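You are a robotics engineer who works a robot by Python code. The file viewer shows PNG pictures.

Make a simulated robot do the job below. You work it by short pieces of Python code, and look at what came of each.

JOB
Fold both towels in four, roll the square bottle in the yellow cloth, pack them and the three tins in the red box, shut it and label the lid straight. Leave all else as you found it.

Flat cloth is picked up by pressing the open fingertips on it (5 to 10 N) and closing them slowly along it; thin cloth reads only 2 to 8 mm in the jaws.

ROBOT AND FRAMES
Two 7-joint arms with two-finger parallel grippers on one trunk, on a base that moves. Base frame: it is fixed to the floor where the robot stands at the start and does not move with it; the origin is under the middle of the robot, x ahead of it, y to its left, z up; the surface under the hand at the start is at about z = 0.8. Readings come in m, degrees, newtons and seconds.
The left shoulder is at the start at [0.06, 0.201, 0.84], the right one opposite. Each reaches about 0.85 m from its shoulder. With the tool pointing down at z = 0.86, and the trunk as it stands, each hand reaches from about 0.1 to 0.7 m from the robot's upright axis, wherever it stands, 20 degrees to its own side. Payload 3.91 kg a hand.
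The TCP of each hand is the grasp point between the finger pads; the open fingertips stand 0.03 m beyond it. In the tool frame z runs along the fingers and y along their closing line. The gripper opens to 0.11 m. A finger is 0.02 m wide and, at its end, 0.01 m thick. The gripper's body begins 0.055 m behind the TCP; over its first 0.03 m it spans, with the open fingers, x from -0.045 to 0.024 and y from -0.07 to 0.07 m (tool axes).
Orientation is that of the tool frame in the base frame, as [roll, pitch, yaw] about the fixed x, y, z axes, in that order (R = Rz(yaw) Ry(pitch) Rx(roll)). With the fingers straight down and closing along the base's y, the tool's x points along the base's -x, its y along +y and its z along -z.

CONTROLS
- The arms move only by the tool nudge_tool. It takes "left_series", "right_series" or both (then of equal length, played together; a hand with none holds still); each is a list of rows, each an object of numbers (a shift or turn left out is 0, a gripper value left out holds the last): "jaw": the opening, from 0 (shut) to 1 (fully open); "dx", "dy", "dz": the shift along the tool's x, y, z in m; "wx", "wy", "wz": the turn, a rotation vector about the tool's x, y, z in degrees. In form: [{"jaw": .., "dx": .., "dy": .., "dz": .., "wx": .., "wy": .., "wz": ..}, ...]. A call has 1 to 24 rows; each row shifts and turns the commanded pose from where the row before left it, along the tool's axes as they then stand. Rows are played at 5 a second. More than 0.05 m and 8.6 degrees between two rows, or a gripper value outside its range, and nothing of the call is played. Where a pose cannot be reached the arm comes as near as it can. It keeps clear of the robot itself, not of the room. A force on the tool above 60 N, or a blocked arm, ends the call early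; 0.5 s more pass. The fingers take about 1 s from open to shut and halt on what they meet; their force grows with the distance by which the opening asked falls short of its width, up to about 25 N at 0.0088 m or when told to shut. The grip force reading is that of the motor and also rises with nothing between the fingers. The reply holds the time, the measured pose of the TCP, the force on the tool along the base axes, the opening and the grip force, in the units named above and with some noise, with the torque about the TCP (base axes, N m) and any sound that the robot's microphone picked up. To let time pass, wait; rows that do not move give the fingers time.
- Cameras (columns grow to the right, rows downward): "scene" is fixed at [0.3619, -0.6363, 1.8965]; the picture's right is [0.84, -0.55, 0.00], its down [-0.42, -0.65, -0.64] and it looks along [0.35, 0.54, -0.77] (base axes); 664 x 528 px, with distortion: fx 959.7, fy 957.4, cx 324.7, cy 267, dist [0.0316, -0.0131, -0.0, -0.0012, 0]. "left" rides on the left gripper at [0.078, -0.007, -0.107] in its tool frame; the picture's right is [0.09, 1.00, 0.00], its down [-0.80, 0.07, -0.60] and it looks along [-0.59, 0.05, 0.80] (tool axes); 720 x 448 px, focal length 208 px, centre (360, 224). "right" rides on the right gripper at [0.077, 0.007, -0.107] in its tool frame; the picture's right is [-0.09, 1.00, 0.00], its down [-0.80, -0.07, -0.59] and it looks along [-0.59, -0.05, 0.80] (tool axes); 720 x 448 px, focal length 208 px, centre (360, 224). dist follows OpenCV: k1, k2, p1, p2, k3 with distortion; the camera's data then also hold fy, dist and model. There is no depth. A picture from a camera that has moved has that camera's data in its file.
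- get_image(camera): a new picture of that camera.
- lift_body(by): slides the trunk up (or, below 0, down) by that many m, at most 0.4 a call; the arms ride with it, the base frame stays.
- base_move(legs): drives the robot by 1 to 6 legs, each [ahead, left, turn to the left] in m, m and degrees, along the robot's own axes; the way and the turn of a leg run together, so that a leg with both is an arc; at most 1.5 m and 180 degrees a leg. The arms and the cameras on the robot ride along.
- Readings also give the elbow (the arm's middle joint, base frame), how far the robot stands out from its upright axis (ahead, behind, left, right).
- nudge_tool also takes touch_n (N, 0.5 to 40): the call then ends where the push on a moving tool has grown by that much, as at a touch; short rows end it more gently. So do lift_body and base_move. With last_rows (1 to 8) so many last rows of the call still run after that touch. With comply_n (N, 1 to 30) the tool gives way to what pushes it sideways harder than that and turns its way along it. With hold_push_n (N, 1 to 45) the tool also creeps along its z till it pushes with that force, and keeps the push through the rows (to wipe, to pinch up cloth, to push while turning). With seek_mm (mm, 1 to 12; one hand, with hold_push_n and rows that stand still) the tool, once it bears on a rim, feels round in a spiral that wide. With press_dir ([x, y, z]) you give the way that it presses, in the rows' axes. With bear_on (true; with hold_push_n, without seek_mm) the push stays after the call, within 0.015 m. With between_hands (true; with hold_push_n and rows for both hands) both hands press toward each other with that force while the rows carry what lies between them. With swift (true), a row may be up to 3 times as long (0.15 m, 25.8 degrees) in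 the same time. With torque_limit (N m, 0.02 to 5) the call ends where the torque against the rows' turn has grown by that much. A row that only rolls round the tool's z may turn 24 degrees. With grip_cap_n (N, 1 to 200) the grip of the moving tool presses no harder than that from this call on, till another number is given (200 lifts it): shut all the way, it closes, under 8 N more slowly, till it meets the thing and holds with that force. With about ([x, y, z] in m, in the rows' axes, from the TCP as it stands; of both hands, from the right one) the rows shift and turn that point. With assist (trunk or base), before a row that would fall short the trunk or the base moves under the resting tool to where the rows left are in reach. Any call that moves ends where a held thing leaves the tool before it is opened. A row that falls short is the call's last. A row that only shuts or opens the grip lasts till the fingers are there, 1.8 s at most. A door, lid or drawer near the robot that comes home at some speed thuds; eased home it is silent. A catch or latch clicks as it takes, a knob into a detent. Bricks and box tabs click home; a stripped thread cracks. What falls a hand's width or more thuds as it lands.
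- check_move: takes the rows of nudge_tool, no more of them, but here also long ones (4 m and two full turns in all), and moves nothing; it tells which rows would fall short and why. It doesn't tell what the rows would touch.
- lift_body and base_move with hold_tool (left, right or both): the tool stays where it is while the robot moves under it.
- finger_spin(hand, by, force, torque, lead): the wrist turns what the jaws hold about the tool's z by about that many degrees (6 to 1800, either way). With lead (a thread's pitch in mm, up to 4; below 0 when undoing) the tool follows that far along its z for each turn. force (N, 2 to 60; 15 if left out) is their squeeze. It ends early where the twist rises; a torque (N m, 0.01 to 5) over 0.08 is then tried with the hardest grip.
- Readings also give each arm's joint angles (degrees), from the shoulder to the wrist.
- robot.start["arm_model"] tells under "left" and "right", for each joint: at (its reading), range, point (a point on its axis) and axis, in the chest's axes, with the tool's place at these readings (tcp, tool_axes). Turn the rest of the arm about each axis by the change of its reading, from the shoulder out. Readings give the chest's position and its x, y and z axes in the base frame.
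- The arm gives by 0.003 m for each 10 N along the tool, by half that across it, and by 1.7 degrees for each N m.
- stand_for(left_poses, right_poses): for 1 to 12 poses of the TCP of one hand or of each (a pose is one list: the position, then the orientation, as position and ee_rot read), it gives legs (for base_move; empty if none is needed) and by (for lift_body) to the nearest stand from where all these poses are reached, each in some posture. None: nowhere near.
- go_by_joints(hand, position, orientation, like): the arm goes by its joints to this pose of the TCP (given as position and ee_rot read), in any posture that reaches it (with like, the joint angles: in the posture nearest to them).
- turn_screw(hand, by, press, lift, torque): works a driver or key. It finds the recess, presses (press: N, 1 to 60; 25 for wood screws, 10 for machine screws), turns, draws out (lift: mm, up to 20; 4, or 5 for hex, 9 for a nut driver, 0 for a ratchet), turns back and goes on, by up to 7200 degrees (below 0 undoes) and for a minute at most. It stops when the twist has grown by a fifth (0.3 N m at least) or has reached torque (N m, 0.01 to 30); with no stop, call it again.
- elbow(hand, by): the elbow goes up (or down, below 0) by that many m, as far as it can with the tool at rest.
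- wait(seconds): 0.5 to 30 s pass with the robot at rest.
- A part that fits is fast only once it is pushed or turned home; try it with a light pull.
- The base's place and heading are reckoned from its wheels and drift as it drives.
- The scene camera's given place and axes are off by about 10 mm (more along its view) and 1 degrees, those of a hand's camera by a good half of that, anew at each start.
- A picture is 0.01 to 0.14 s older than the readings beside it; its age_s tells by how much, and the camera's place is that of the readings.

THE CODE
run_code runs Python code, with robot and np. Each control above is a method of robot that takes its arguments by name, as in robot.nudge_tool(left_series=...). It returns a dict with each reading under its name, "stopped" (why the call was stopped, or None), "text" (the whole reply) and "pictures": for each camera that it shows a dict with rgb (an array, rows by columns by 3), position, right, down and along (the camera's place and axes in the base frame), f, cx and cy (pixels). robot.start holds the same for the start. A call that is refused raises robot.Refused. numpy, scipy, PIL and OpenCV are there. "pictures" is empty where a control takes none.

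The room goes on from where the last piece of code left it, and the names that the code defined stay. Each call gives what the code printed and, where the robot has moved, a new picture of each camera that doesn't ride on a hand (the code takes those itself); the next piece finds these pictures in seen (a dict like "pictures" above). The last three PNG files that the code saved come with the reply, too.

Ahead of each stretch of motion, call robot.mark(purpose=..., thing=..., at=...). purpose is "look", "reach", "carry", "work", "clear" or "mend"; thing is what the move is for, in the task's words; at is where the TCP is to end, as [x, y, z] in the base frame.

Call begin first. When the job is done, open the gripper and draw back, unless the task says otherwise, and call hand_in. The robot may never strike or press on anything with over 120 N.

Request:
begin()

```text
The code runs in /workdir/runs/start0.
time: 0.0
left_position: [0.5317, 0.1539, 0.9789]
left_ee_rot: [180.0, -0.1, 180.0]
left_force: [0.0, 0.0, 0.0]
left_ft_torque: [0.0, 0.0, 0.0]
left_grip_width: 0.11
left_grasp_force: 0.1
left_joint angles: [-20.3, 33.4, -2.4, 51.9, -18.0, 100.6, 15.8]
left_elbow: [0.235, 0.238, 1.127]
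right_position: [0.4113, -0.1719, 0.9424]
right_ee_rot: [180.0, -0.1, 180.0]
right_force: [0.0, 0.0, 0.0]
right_ft_torque: [0.0, 0.0, 0.0]
right_grip_width: 0.11
right_grasp_force: 0.1
right_joint angles: [-17.1, 11.4, 4.6, 88.3, -19.5, 88.1, 23.6]
right_elbow: [0.124, -0.297, 1.158]
trunk travel left (down, up): [-0.284, 0.306]
robot x, y, heading: [0.0041, -0.0002, -0.3]
stands out: [0.58, 0.29, 0.31, 0.37]
chest position: [0.0016, -0.0001, 0.8401]
chest axes: [[1.0, 0.0, -0.0019], [0.0, 1.0, 0.0001], [0.0019, -0.0001, 1.0]]
at 0 s; pictures: scene
```

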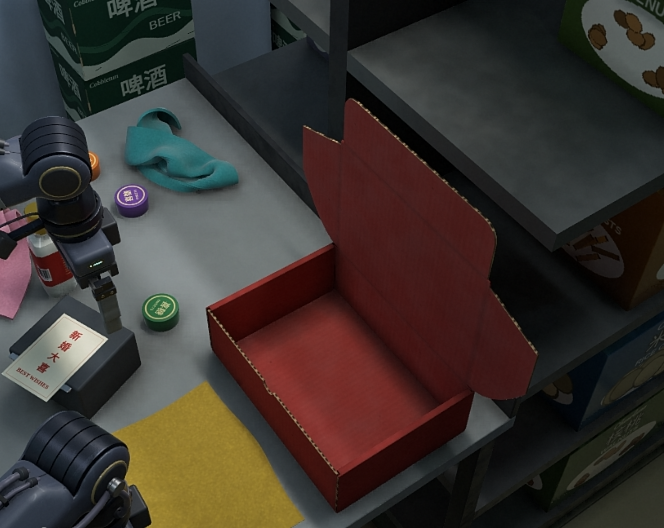

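```python
from PIL import Image
import json
print(robot.start.keys())
print(robot.start['text'])
print(robot.start['arm_model'])
P={}
for c in ['scene','left','right']:
    r=robot.get_image(camera=c)
    p=r['pictures'][c]; P[c]=p
    print({k:v for k,v in p.items() if k!='rgb'})
    im=Image.fromarray(p['rgb']); im=im.resize((im.width*2,im.height*2),Image.LANCZOS); im.save(f'{c}.png')
```

```text
dict_keys(['stopped', 'text', 'time', 'left_position', 'left_ee_rot', 'left_force', 'left_ft_torque', 'left_grip_width', 'left_grasp_force', 'left_joint angles', 'left_elbow', 'right_position', 'right_ee_rot', 'right_force', 'right_ft_torque', 'right_grip_width', 'right_grasp_force', 'right_joint angles', 'right_elbow', 'trunk travel left (down, up)', 'robot x, y, heading', 'stands out', 'chest position', 'chest axes', 'pictures', 'arm_model'])
time: 0.0
left_position: [0.5317, 0.1539, 0.9789]
left_ee_rot: [180.0, -0.1, 180.0]
left_force: [0.0, 0.0, 0.0]
left_ft_torque: [0.0, 0.0, 0.0]
left_grip_width: 0.11
left_grasp_force: 0.1
left_joint angles: [-20.3, 33.4, -2.4, 51.9, -18.0, 100.6, 15.8]
left_elbow: [0.235, 0.238, 1.127]
right_position: [0.4113, -0.1719, 0.9424]
right_ee_rot: [180.0, -0.1, 180.0]
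right_force: [0.0, 0.0, 0.0]
right_ft_torque: [0.0, 0.0, 0.0]
right_grip_width: 0.11
right_grasp_force: 0.1
right_joint angles: [-17.1, 11.4, 4.6, 88.3, -19.5, 88.1, 23.6]
right_elbow: [0.124, -0.297, 1.158]
trunk travel left (down, up): [-0.284, 0.306]
robot x, y, heading: [0.0041, -0.0002, -0.3]
stands out: [0.58, 0.29, 0.31, 0.37]
chest position: [0.0016, -0.0001, 0.8401]
chest axes: [[1.0, 0.0, -0.0019], [0.0, 1.0, 0.0001], [0.0019, -0.0001, 1.0]]
{'left': {'at': [-20.28, 33.42, -2.38, 51.91, -18.03, 100.59, 15.81], 'range': [[-129.0, 129.0], [-84.0, 118.0], [-147.0, 147.0], [2.0, 152.0], [-164.0, 164.0], [-115.0, 115.0], [-172.0, 172.0]], 'point': [[0.0587, 0.1463, -0.1509], [0.0584, 0.2015, 0.0003], [0.1107, 0.2124, 0.0865], [0.2325, 0.2377, 0.2878], [0.3269, 0.211, 0.3064], [0.5275, 0.1542, 0.3459], [0.5277, 0.1542, 0.2759]], 'axis': [[-0.0017, 0.343, 0.9393], [0.3472, 0.8811, -0.3211], [-0.5151, -0.107, -0.8505], [0.3144, 0.8995, -0.3035], [-0.9454, 0.2675, -0.1865], [0.2721, 0.9623, 0.0005], [-0.0027, 0.0002, 1.0]], 'slides': [False, False, False, False, False, False, False], 'tcp': [0.528, 0.1542, 0.1409], 'tool_axes': [[-1.0, -0.0003, -0.0027], [-0.0002, 1.0, -0.0002], [0.0027, -0.0002, -1.0]]}, 'right': {'at': [-17.1, 11.35, 4.55, 88.29, -19.48, 88.14, 23.61], 'range': [[-129.0, 129.0], [-84.0, 118.0], [-147.0, 147.0], [2.0, 152.0], [-164.0, 164.0], [-115.0, 115.0], [-172.0, 172.0]], 'point': [[0.0587, -0.1461, -0.1508], [0.0584, -0.2013, 0.0004], [0.0773, -0.2298, 0.0958], [0.1215, -0.2965, 0.3185], [0.2129, -0.2566, 0.3155], [0.4073, -0.1717, 0.3091], [0.4074, -0.1717, 0.2391]], 'axis': [[0.0017, 0.3428, -0.9394], [-0.2946, 0.8979, 0.3271], [0.1864, -0.2817, 0.9412], [-0.3681, 0.8682, 0.3327], [0.9161, 0.3999, -0.0301], [-0.4001, 0.9165, -0.0006], [0.0024,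 0.0004, -1.0]], 'slides': [False, False, False, False, False, False, False], 'tcp': [0.4078, -0.1716, 0.1041], 'tool_axes': [[-1.0, 0.0006, -0.0024], [0.0006, 1.0, 0.0004], [0.0024, 0.0004, -1.0]]}}
{'position': array([ 0.3619, -0.6363,  1.8965]), 'right': array([ 0.8382, -0.5454,  0.    ]), 'down': array([-0.4199, -0.6452, -0.6383]), 'along': array([ 0.3481,  0.535 , -0.7698]), 'f': 959.7, 'cx': 324.7, 'cy': 267.0, 'fy': 957.4, 'dist': array([ 0.0316, -0.0131, -0.    , -0.0012,  0.    ]), 'model': 'radial', 'age_s': 0.031}
{'position': array([0.4549, 0.1457, 1.085 ]), 'right': array([-0.0901,  0.9959,  0.002 ]), 'down': array([0.8014, 0.0714, 0.5939]), 'along': array([ 0.5914,  0.0551, -0.8045]), 'f': 208.0, 'cx': 360.0, 'cy': 224.0, 'age_s': 0.03}
{'position': array([ 0.3333, -0.1644,  1.0499]), 'right': array([0.0868, 0.9963, 0.0024]), 'down': array([ 0.8017, -0.0713,  0.5935]), 'along': array([ 0.5915, -0.0497, -0.8048]), 'f': 208.0, 'cx': 360.0, 'cy': 224.0, 'age_s': 0.051}
at 0 s; pictures: scene.png, left.png, right.png
```

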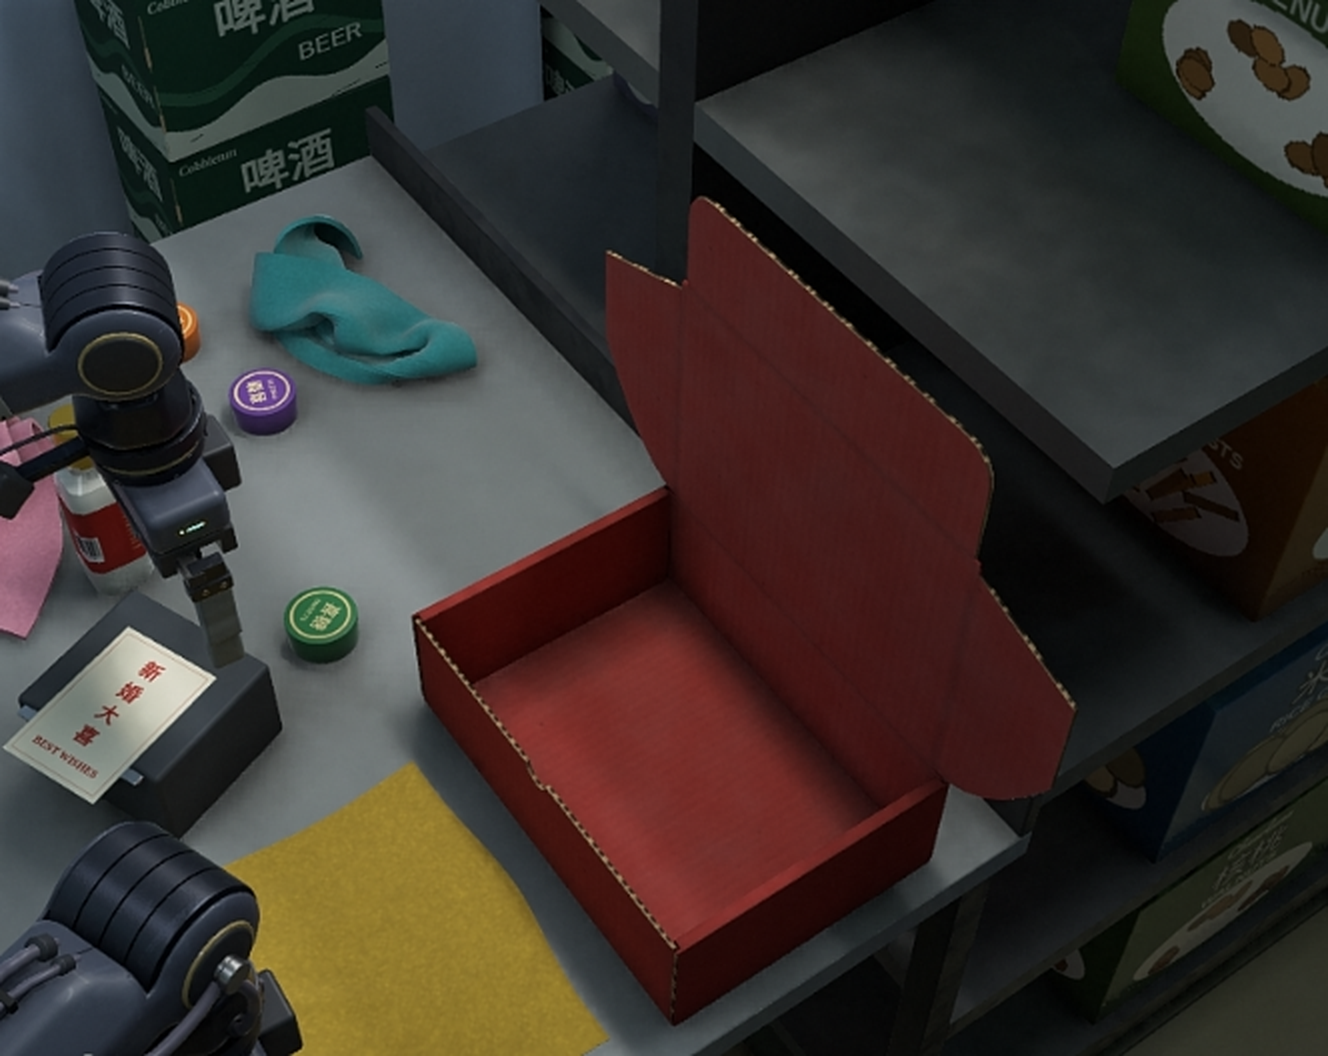

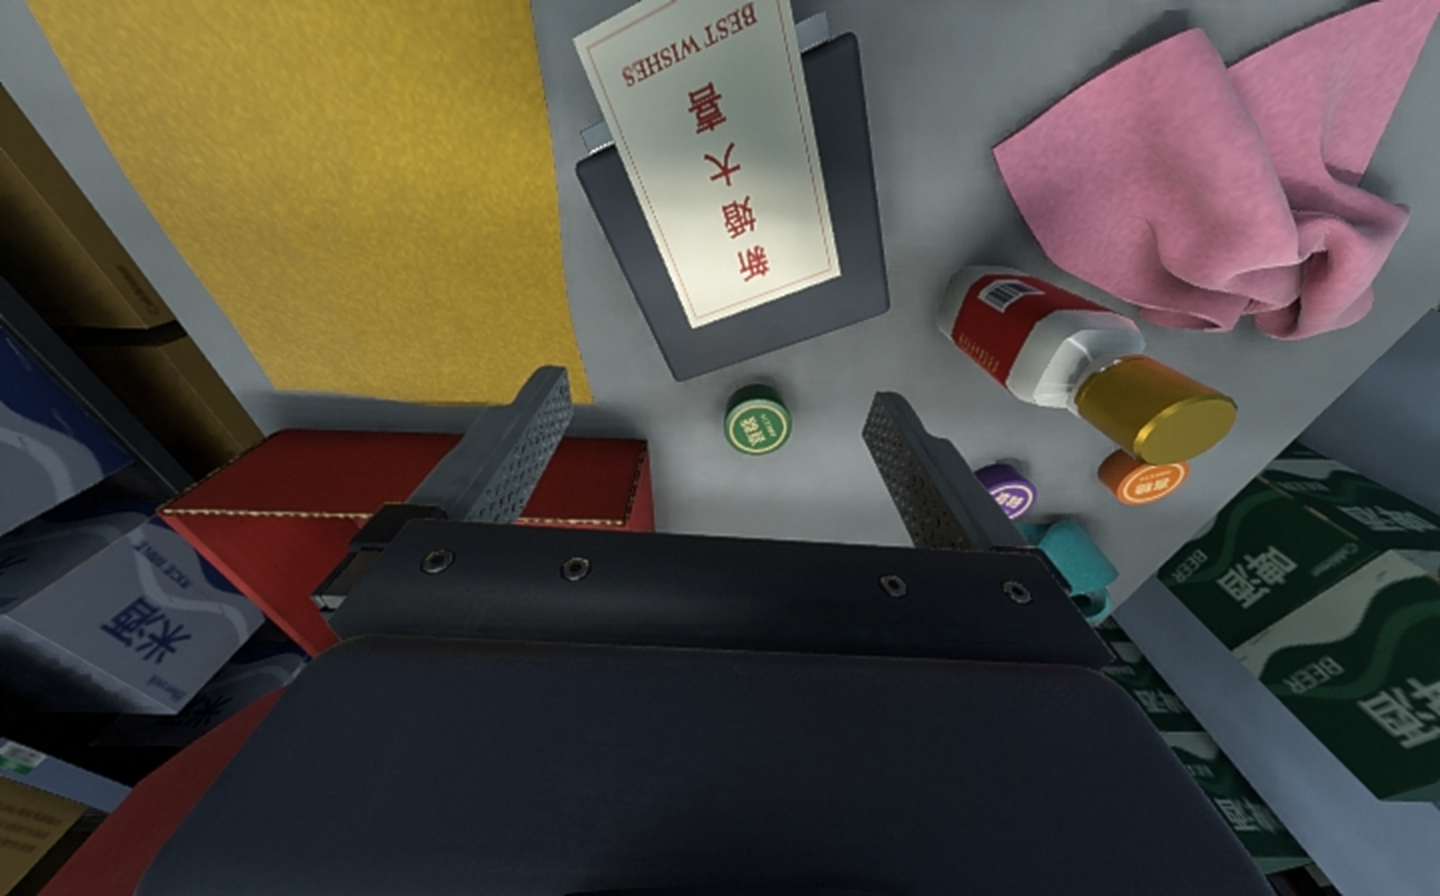

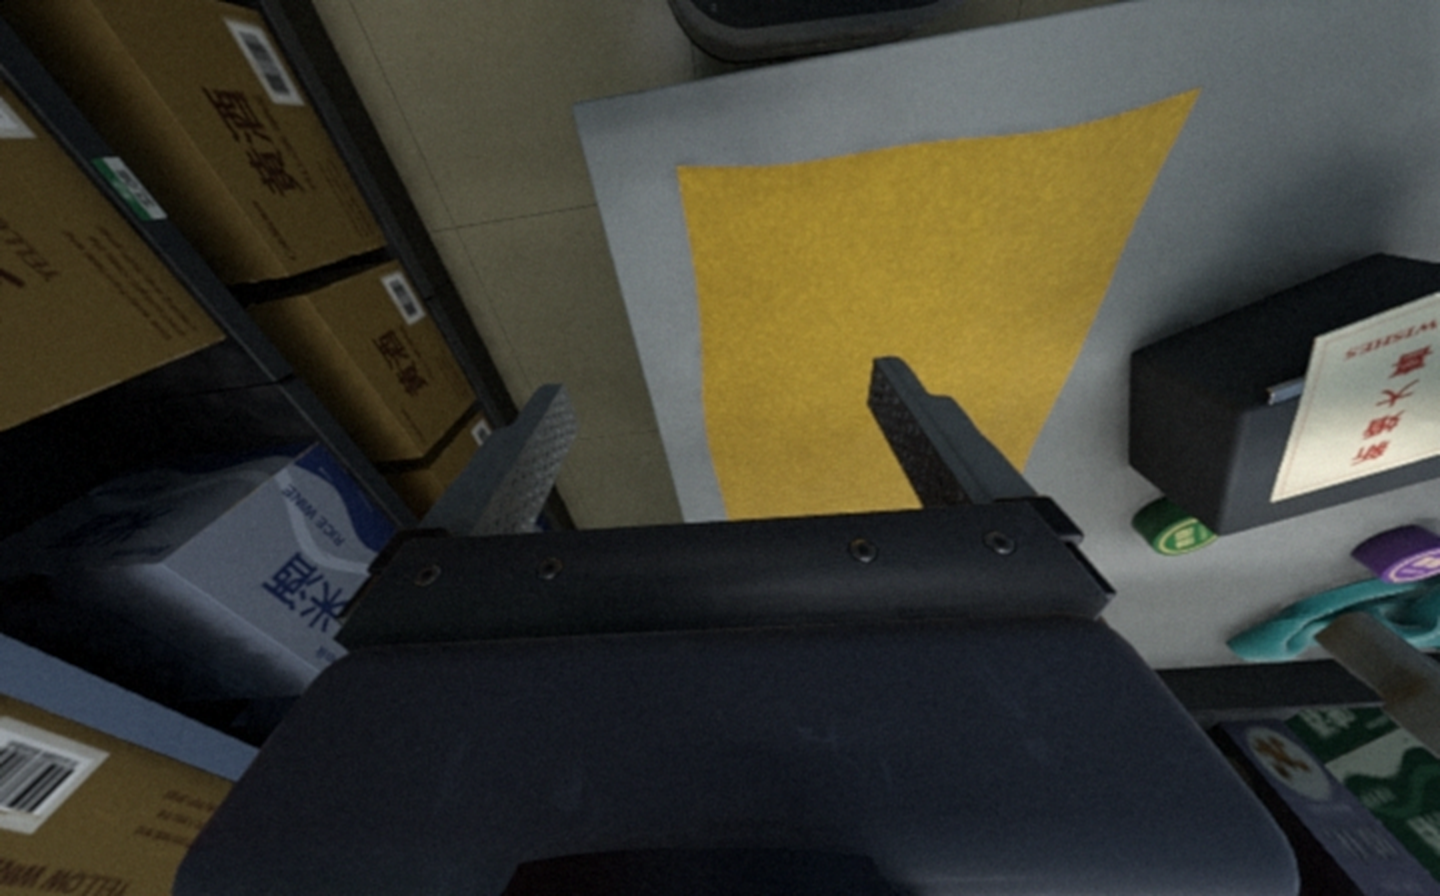

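```python
import cv2, pickle
from scipy.spatial.transform import Rotation as Rot
np.set_printoptions(precision=4,suppress=True)
def camR(p): return np.array([p['right'],p['down'],p['along']])
def proj(p,X):
    X=np.asarray(X,float); sh=X.shape[:-1]
    Y=(X.reshape(-1,3)-p['position'])@camR(p).T
    z=np.where(Y[:,2]>1e-4,Y[:,2],np.nan)
    x=Y[:,0]/z; y=Y[:,1]/z
    if 'dist' in p:
        k1,k2,p1,p2,k3=p['dist']; r2=x*x+y*y
        f=1+k1*r2+k2*r2**2+k3*r2**3
        x,y=x*f+2*p1*x*y+p2*(r2+2*x*x), y*f+p1*(r2+2*y*y)+2*p2*x*y
    return np.stack([p['f']*x+p['cx'],p.get('fy',p['f'])*y+p['cy']],-1).reshape(*sh,2)
def ray(p,uv):
    u,v=uv
    if 'dist' in p:
        K=np.array([[p['f'],0,p['cx']],[0,p['fy'],p['cy']],[0,0,1]])
        x,y=cv2.undistortPoints(np.array([[[u,v]]],float),K,np.array(p['dist']))[0,0]
    else: x,y=(u-p['cx'])/p['f'],(v-p['cy'])/p['f']
    d=np.array([x,y,1])@camR(p); return d/np.linalg.norm(d)
def bp(p,uv,z):
    d=ray(p,uv); return p['position']+d*(z-p['position'][2])/d[2]
def tri(*obs):
    A=np.zeros((3,3));b=np.zeros(3)
    for p,uv in obs:
        d=ray(p,uv);M=np.eye(3)-np.outer(d,d);A+=M;b+=M@p['position']
    X=np.linalg.solve(A,b)
    return X,[np.round(proj(p,X)-uv,1) for p,uv in obs]
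def ortho(p,z,xr,yr,res=0.001,grid=0.05,name=None,gain=1.0):
    # picture up = +x, picture left = +y
    xs=np.arange(xr[1],xr[0],-res); ys=np.arange(yr[1],yr[0],-res)
    G=np.stack([*np.meshgrid(xs,ys,indexing='ij'),np.full((len(xs),len(ys)),z)],-1)
    uv=np.nan_to_num(proj(p,G),nan=-10).astype(np.float32)
    im=cv2.remap(p['rgb'],uv[...,0],uv[...,1],cv2.INTER_CUBIC)
    im=np.clip(im*float(gain),0,255).astype(np.uint8)
    if grid:
        ov=im.copy()
        for x in np.arange(np.ceil(xr[0]/grid)*grid,xr[1],grid):
            r=int(round((xr[1]-x)/res)); cv2.line(ov,(0,r),(im.shape[1],r),(255,255,255),1)
        for y in np.arange(np.ceil(yr[0]/grid)*grid,yr[1],grid):
            c=int(round((yr[1]-y)/res)); cv2.line(ov,(c,0),(c,im.shape[0]),(255,255,255),1)
        im=cv2.addWeighted(im,0.75,ov,0.25,0)
        for x in np.arange(np.ceil(xr[0]/grid)*grid,xr[1],grid):
            r=int(round((xr[1]-x)/res)); cv2.putText(im,f'{x:.2f}',(2,r-2),0,0.42,(255,255,0),1)
        for y in np.arange(np.ceil(yr[0]/grid)*grid,yr[1],grid):
            c=int(round((yr[1]-y)/res)); cv2.putText(im,f'{y:.2f}',(c+2,12),0,0.42,(0,255,255),1)
    if name: Image.fromarray(im).save(name)
    return im
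def crop(p,u0,v0,u1,v1,s=4,name='crop.png',gain=1.0,step=20):
    im=p['rgb'][v0:v1,u0:u1]
    im=cv2.resize(im,None,fx=s,fy=s,interpolation=cv2.INTER_CUBIC)
    im=np.clip(im*float(gain),0,255).astype(np.uint8)
    for u in range(int(np.ceil(u0/step))*step,u1,step):
        c=int((u-u0+0.5)*s); cv2.line(im,(c,0),(c,8),(0,255,255),1); cv2.putText(im,str(u),(c+2,18),0,0.4,(0,255,255),1)
    for v in range(int(np.ceil(v0/step))*step,v1,step):
        r=int((v-v0+0.5)*s); cv2.line(im,(0,r),(8,r),(255,255,0),1); cv2.putText(im,str(v),(10,r+4),0,0.4,(255,255,0),1)
    if name: Image.fromarray(im).save(name)
    return im
P0=dict(P)
S,L,Rr=P['scene'],P['left'],P['right']
h=lambda u,v:(u/2-.25,v/2-.25)
print('yellow corner',tri((S,h(414,763)),(L,h(593,403))))
print('green top',tri((S,h(321,617)),(L,h(758,428)),(Rr,h(1185,537))))
print('purple top',tri((S,h(263,392)),(L,h(1008,497)),(Rr,h(1418,567))))
print('label c1',tri((S,h(130,627)),(L,h(841,274))))
print('label c2',tri((S,h(215,679)),(L,h(692,328)),(Rr,h(1272,499))))
print('label c3',tri((S,h(94,802)),(L,h(574,40)),(Rr,h(1313,336))))
print('box fl',tri((S,h(416,617)),(L,h(625,524))))
print('box fr',tri((S,h(677,950)),(L,h(158,512))))
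print('pink corner',tri((S,h(24,637)),(L,h(993,150))))
for n,p in P.items(): ortho(p,0.8,(0.1,1.05),(-0.4,0.9),0.001,name=f'o_{n}.png',gain=1.3)
```

```text
yellow corner (array([0.6256, 0.0561, 0.7896]), [array([ 3.5, -5.5]), array([-1.8, -5.3])])
green top (array([0.6197, 0.1842, 0.822 ]), [array([ 0.4, -7.1]), array([-3.4, -4.1]), array([-1.8, -1.2])])
purple top (array([0.6742, 0.4018, 0.8252]), [array([-3.2, -4.2]), array([-5.3, -0.8]), array([-0.6, -0.8])])
label c1 (array([0.4994, 0.2128, 0.8551]), [array([ 3.1, -2.7]), array([ 0.1, -5.7])])
label c2 (array([0.5269, 0.1354, 0.873 ]), [array([ 1.3, -6.6]), array([-2.5, -7.2]), array([-4.9, -0.5])])
label c3 (array([0.4245, 0.0882, 0.8704]), [array([ 2.6, -4.6]), array([-2.2, -9.8]), array([-6.2, -1.3])])
box fl (array([0.657 , 0.097 , 0.8888]), [array([ 1.6, -6.5]), array([-3.1, -5.9])])
box fr (array([ 0.6703, -0.2012,  0.8888]), [array([ 4.6, -7.6]), array([-4.2, -7.3])])
pink corner (array([0.4406, 0.3208, 0.7595]), [array([ 2.3, -0.2]), array([ 2.1, -2.8])])
at 0 s; pictures: o_scene.png, o_left.png, o_right.png
```

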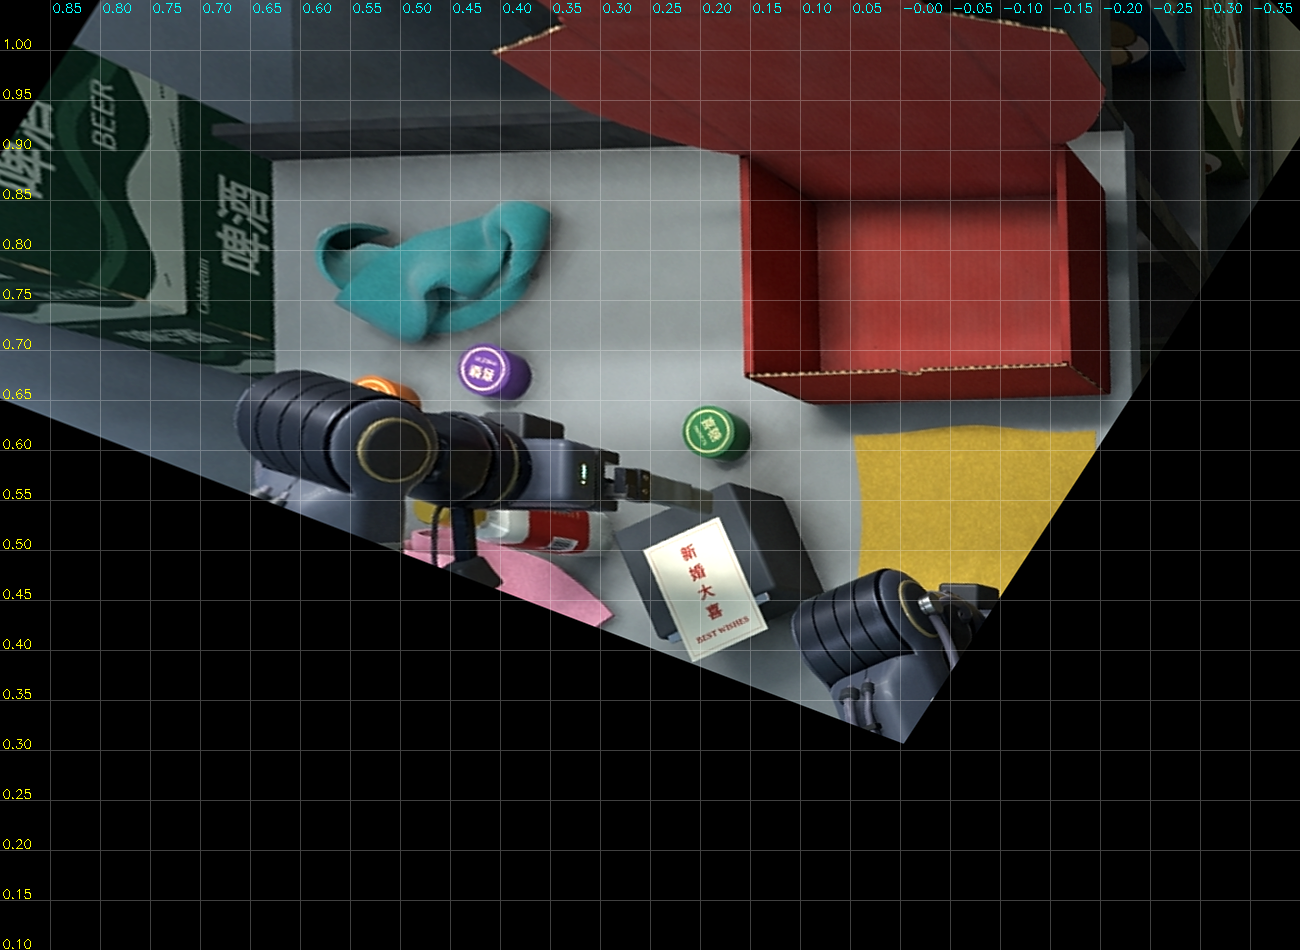

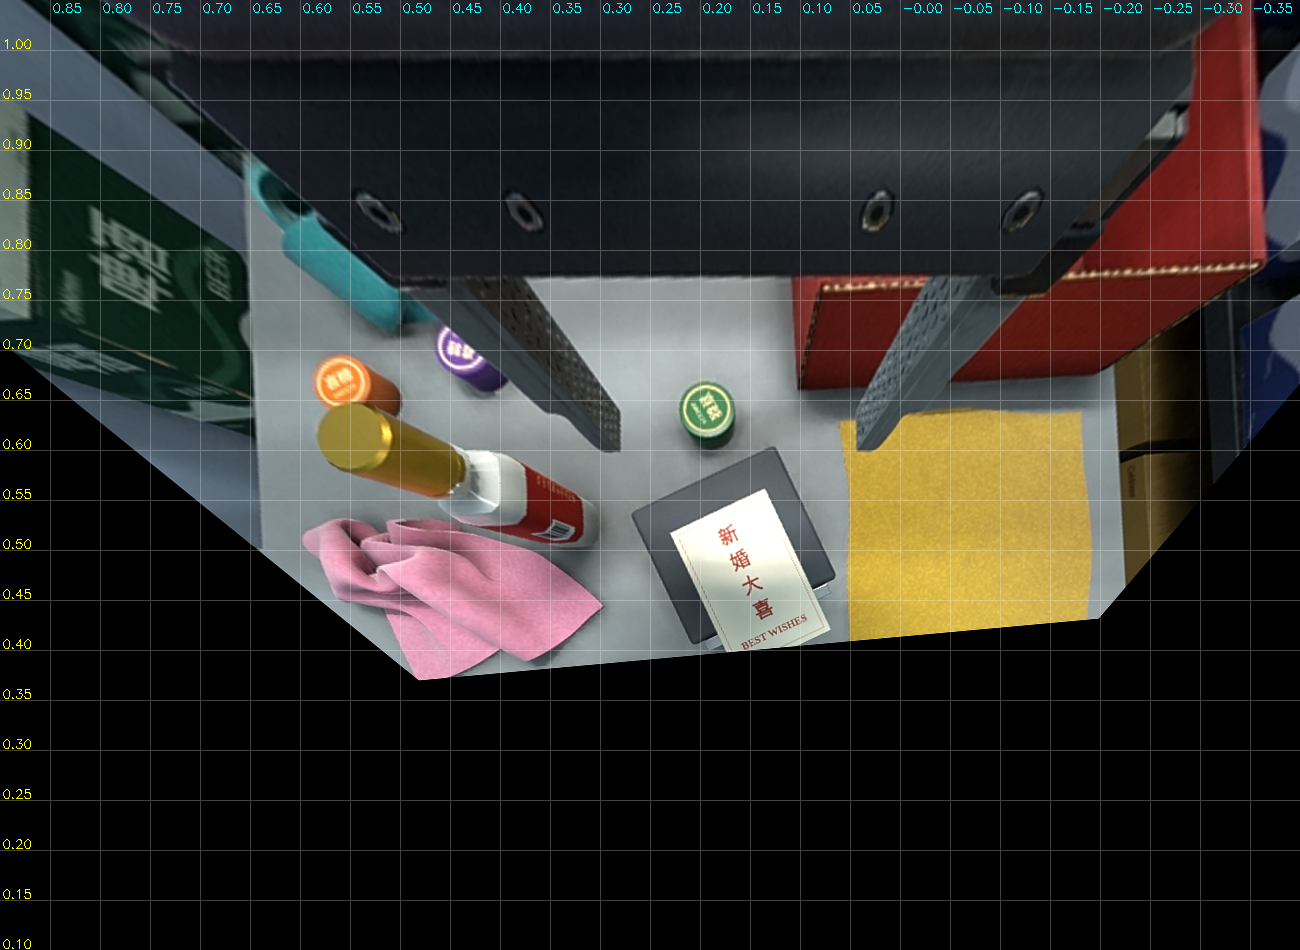

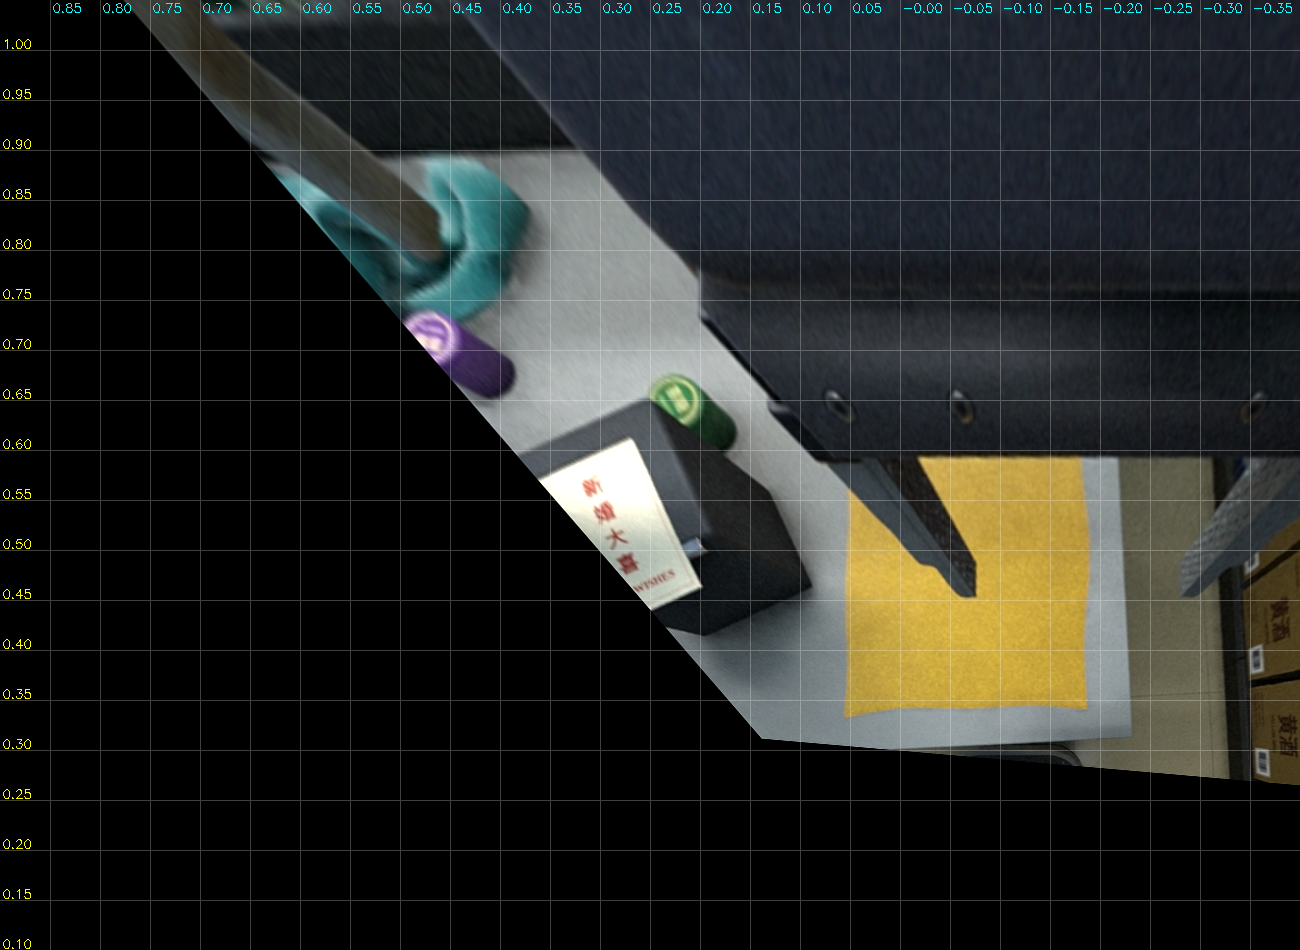

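```python
crop(L,440,0,720,260,s=5,name='a.png',gain=1.2)
crop(S,0,90,260,340,s=5,name='b.png',gain=1.4)
crop(S,190,80,560,528,s=3,name='c.png',gain=1.9)
```

```text
at 0 s; pictures: a.png, b.png, c.png
```

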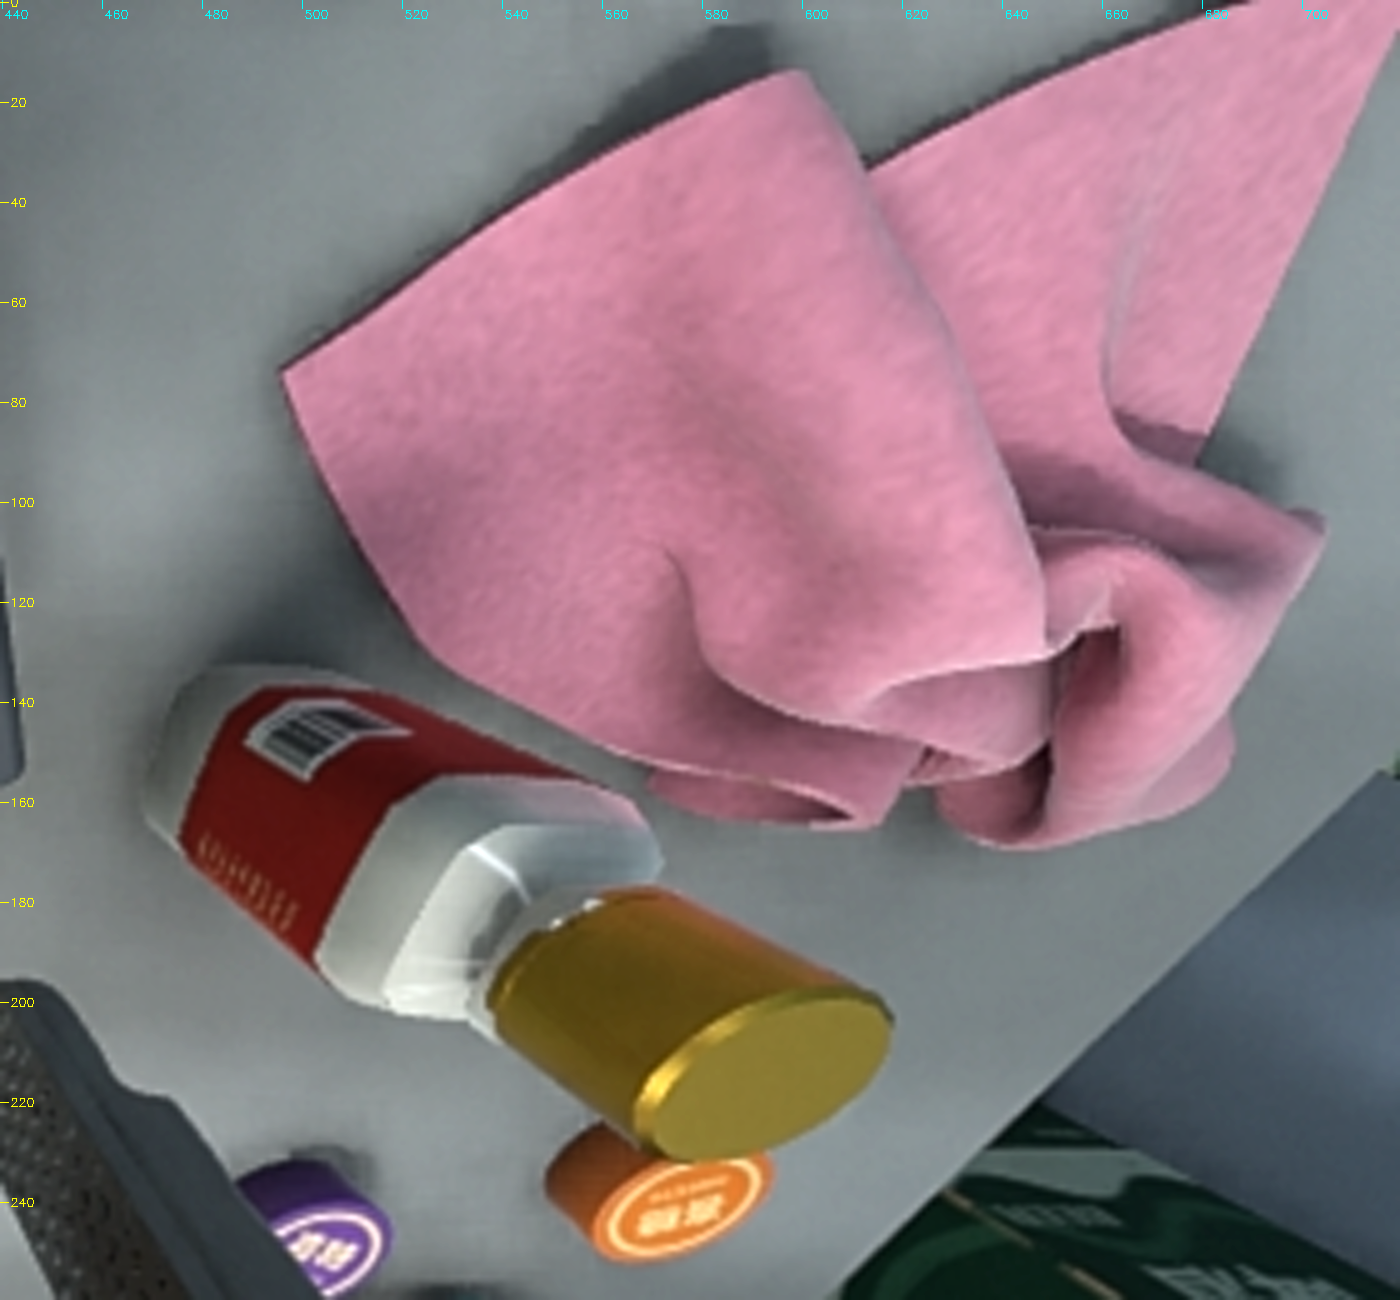

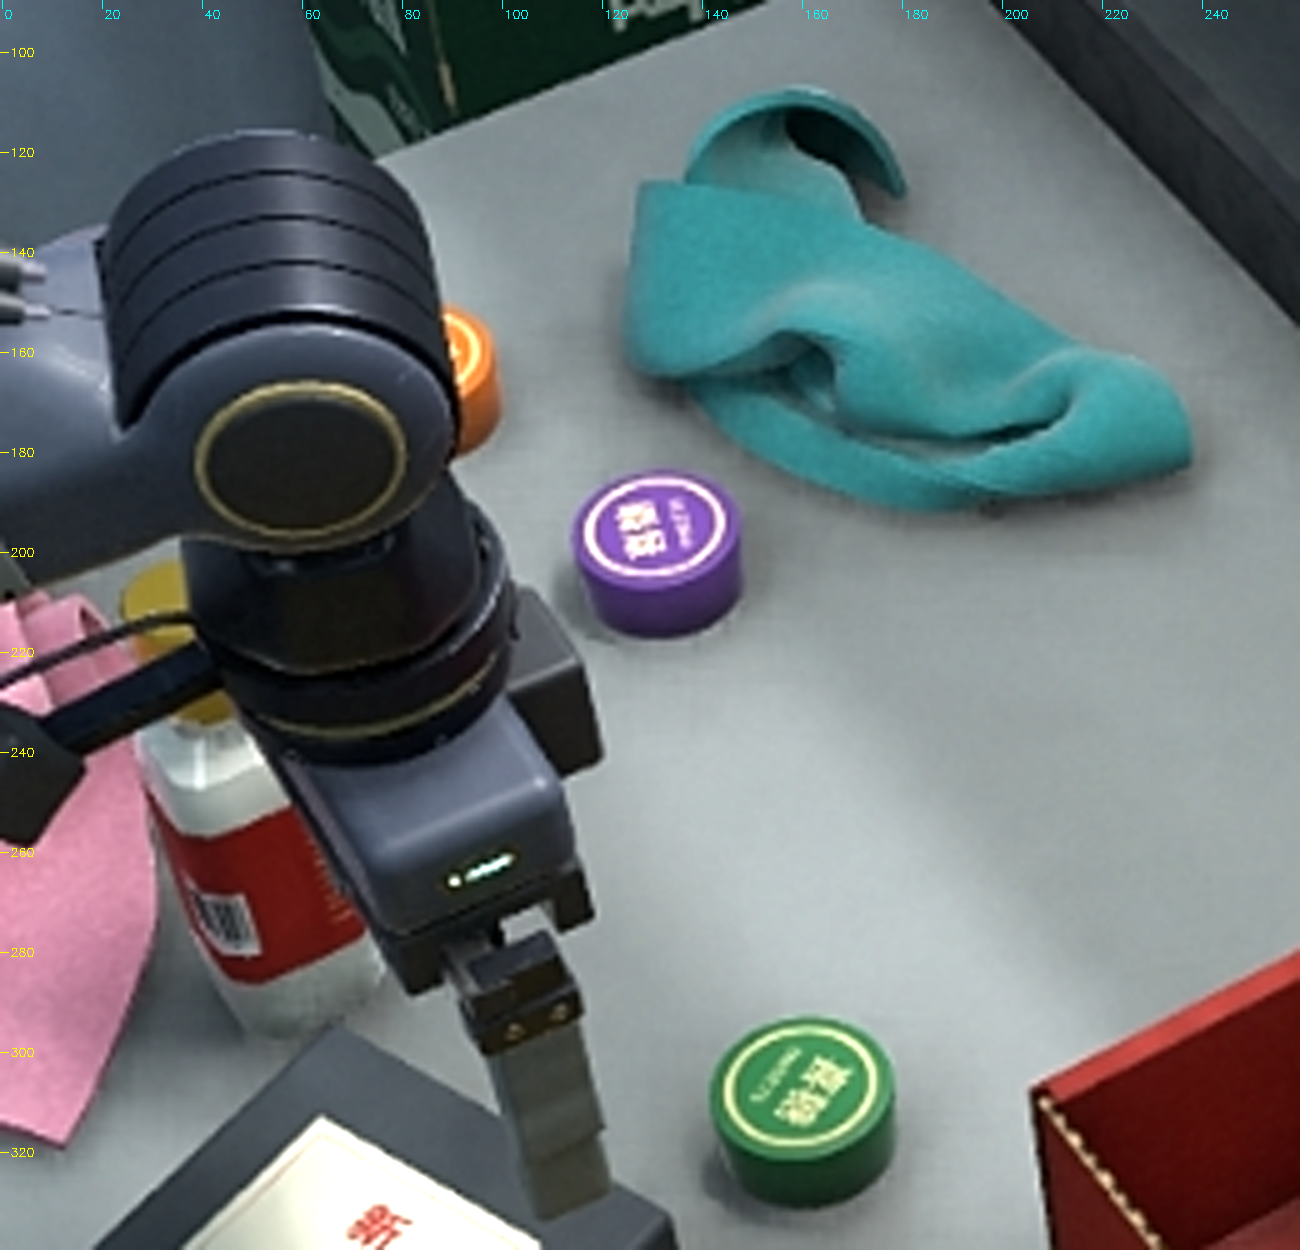

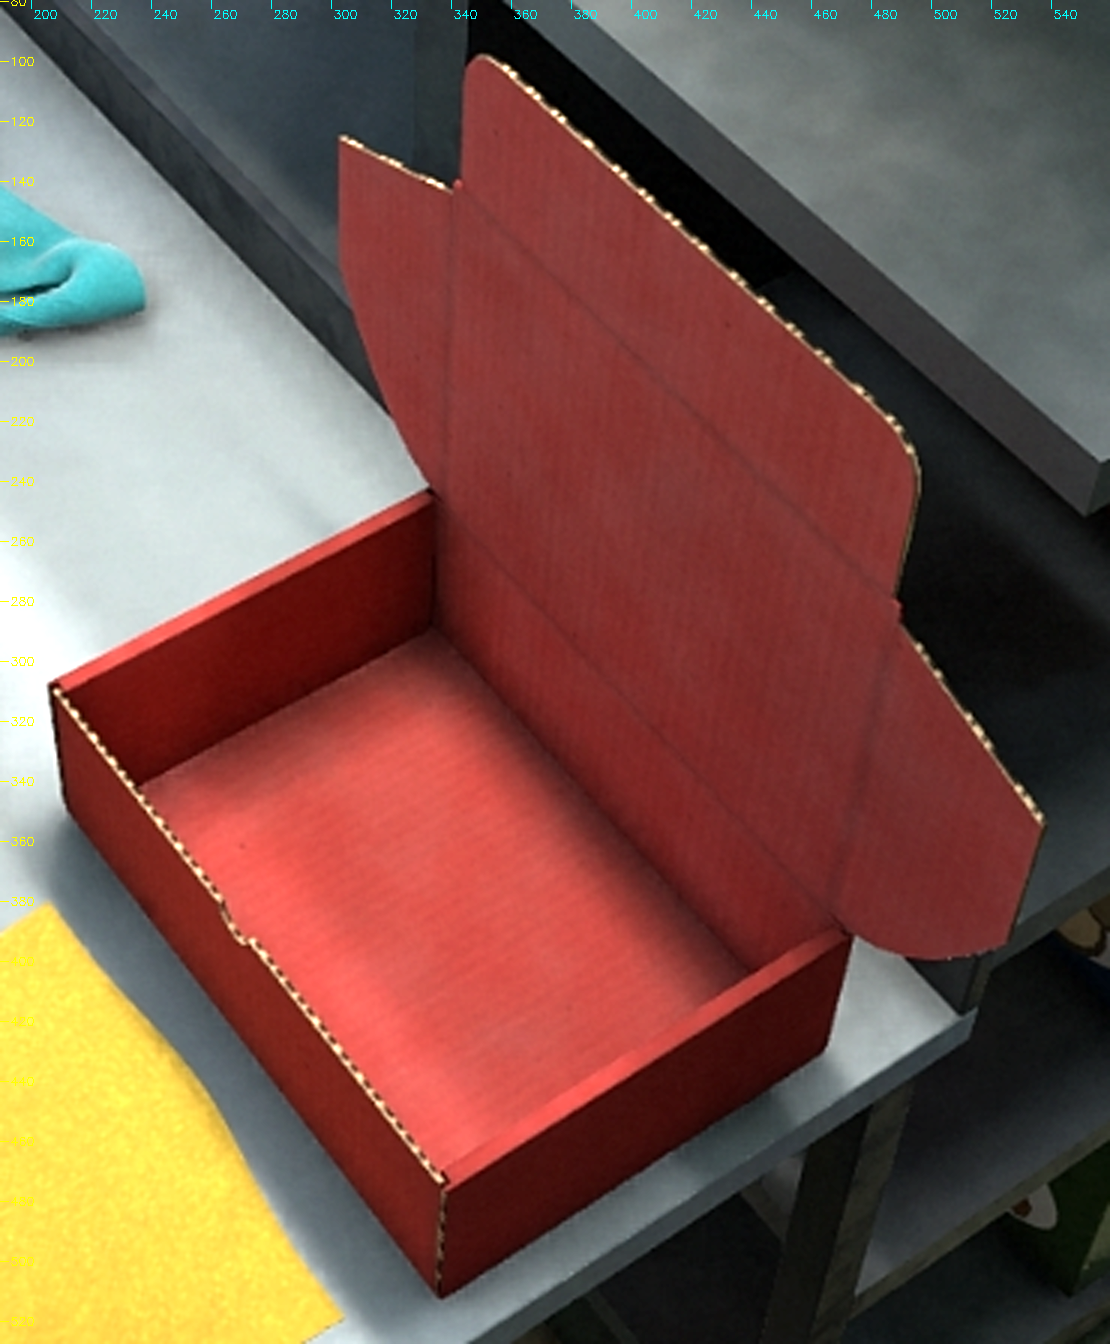

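```python
ST={}
def upd(r):
    global ST
    ST=r; return r
upd(robot.start)
def pose(hand,r=None):
    r=r or ST
    return np.array(r[hand+'_position'],float),Rot.from_euler('xyz',r[hand+'_ee_rot'],degrees=True).as_matrix()
def draw(p,segs,col=(0,255,0),s=3,box=None,name=None,gain=1.3,pts=()):
    u0,v0,u1,v1=box or (0,0,p['rgb'].shape[1],p['rgb'].shape[0])
    im=crop(p,u0,v0,u1,v1,s=s,name=None,gain=gain)
    for a,b in segs:
        uv=proj(p,np.linspace(a,b,8))
        if np.isnan(uv).any(): continue
        q=((uv-[u0,v0]+0.5)*s).round().clip(-1e4,1e4).astype(np.int32)
        cv2.polylines(im,[q],False,col,1,cv2.LINE_AA)
    for X in pts:
        uv=proj(p,np.array(X))
        if np.isnan(uv).any(): continue
        q=((uv-[u0,v0]+0.5)*s).round().astype(int); cv2.circle(im,tuple(int(v) for v in q),3,col,1)
    if name: Image.fromarray(im).save(name)
    return im
def boxsegs(lo,hi,t=np.zeros(3),R=np.eye(3)):
    import itertools
    C=[np.array(c) for c in itertools.product(*zip(lo,hi))]
    return [(t+R@C[i],t+R@C[j]) for i in range(8) for j in range(i+1,8) if bin(i^j).count('1')==1]
def handsegs(t,R,w=0.11):
    return boxsegs((-.01,w/2,-.055),(.01,w/2+.01,.03),t,R)+boxsegs((-.01,-w/2-.01,-.055),(.01,-w/2,.03),t,R)+boxsegs((-.045,-.07,-.085),(.024,.07,-.055),t,R)
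tl,Rl=pose('left'); tr,Rrr=pose('right')
draw(L,handsegs(tl,Rl),s=5,box=(230,160,520,290),name='a.png')
draw(Rr,handsegs(tr,Rrr),s=5,box=(230,160,520,290),name='b.png',gain=1.8)
draw(S,handsegs(tl,Rl)+boxsegs((.058,-.027,-.127),(.098,.013,-.087),tl,Rl)+[(tl,tl-Rl[:,2]*.205)],s=5,box=(0,100,200,350),name='c.png',gain=1.8)
print(Rl.T@(L['position']-tl), Rrr.T@(Rr['position']-tr))
```

```text
[ 0.077  -0.0082 -0.106 ] [ 0.0782  0.0075 -0.1074]
at 0 s; pictures: a.png, b.png, c.png
```

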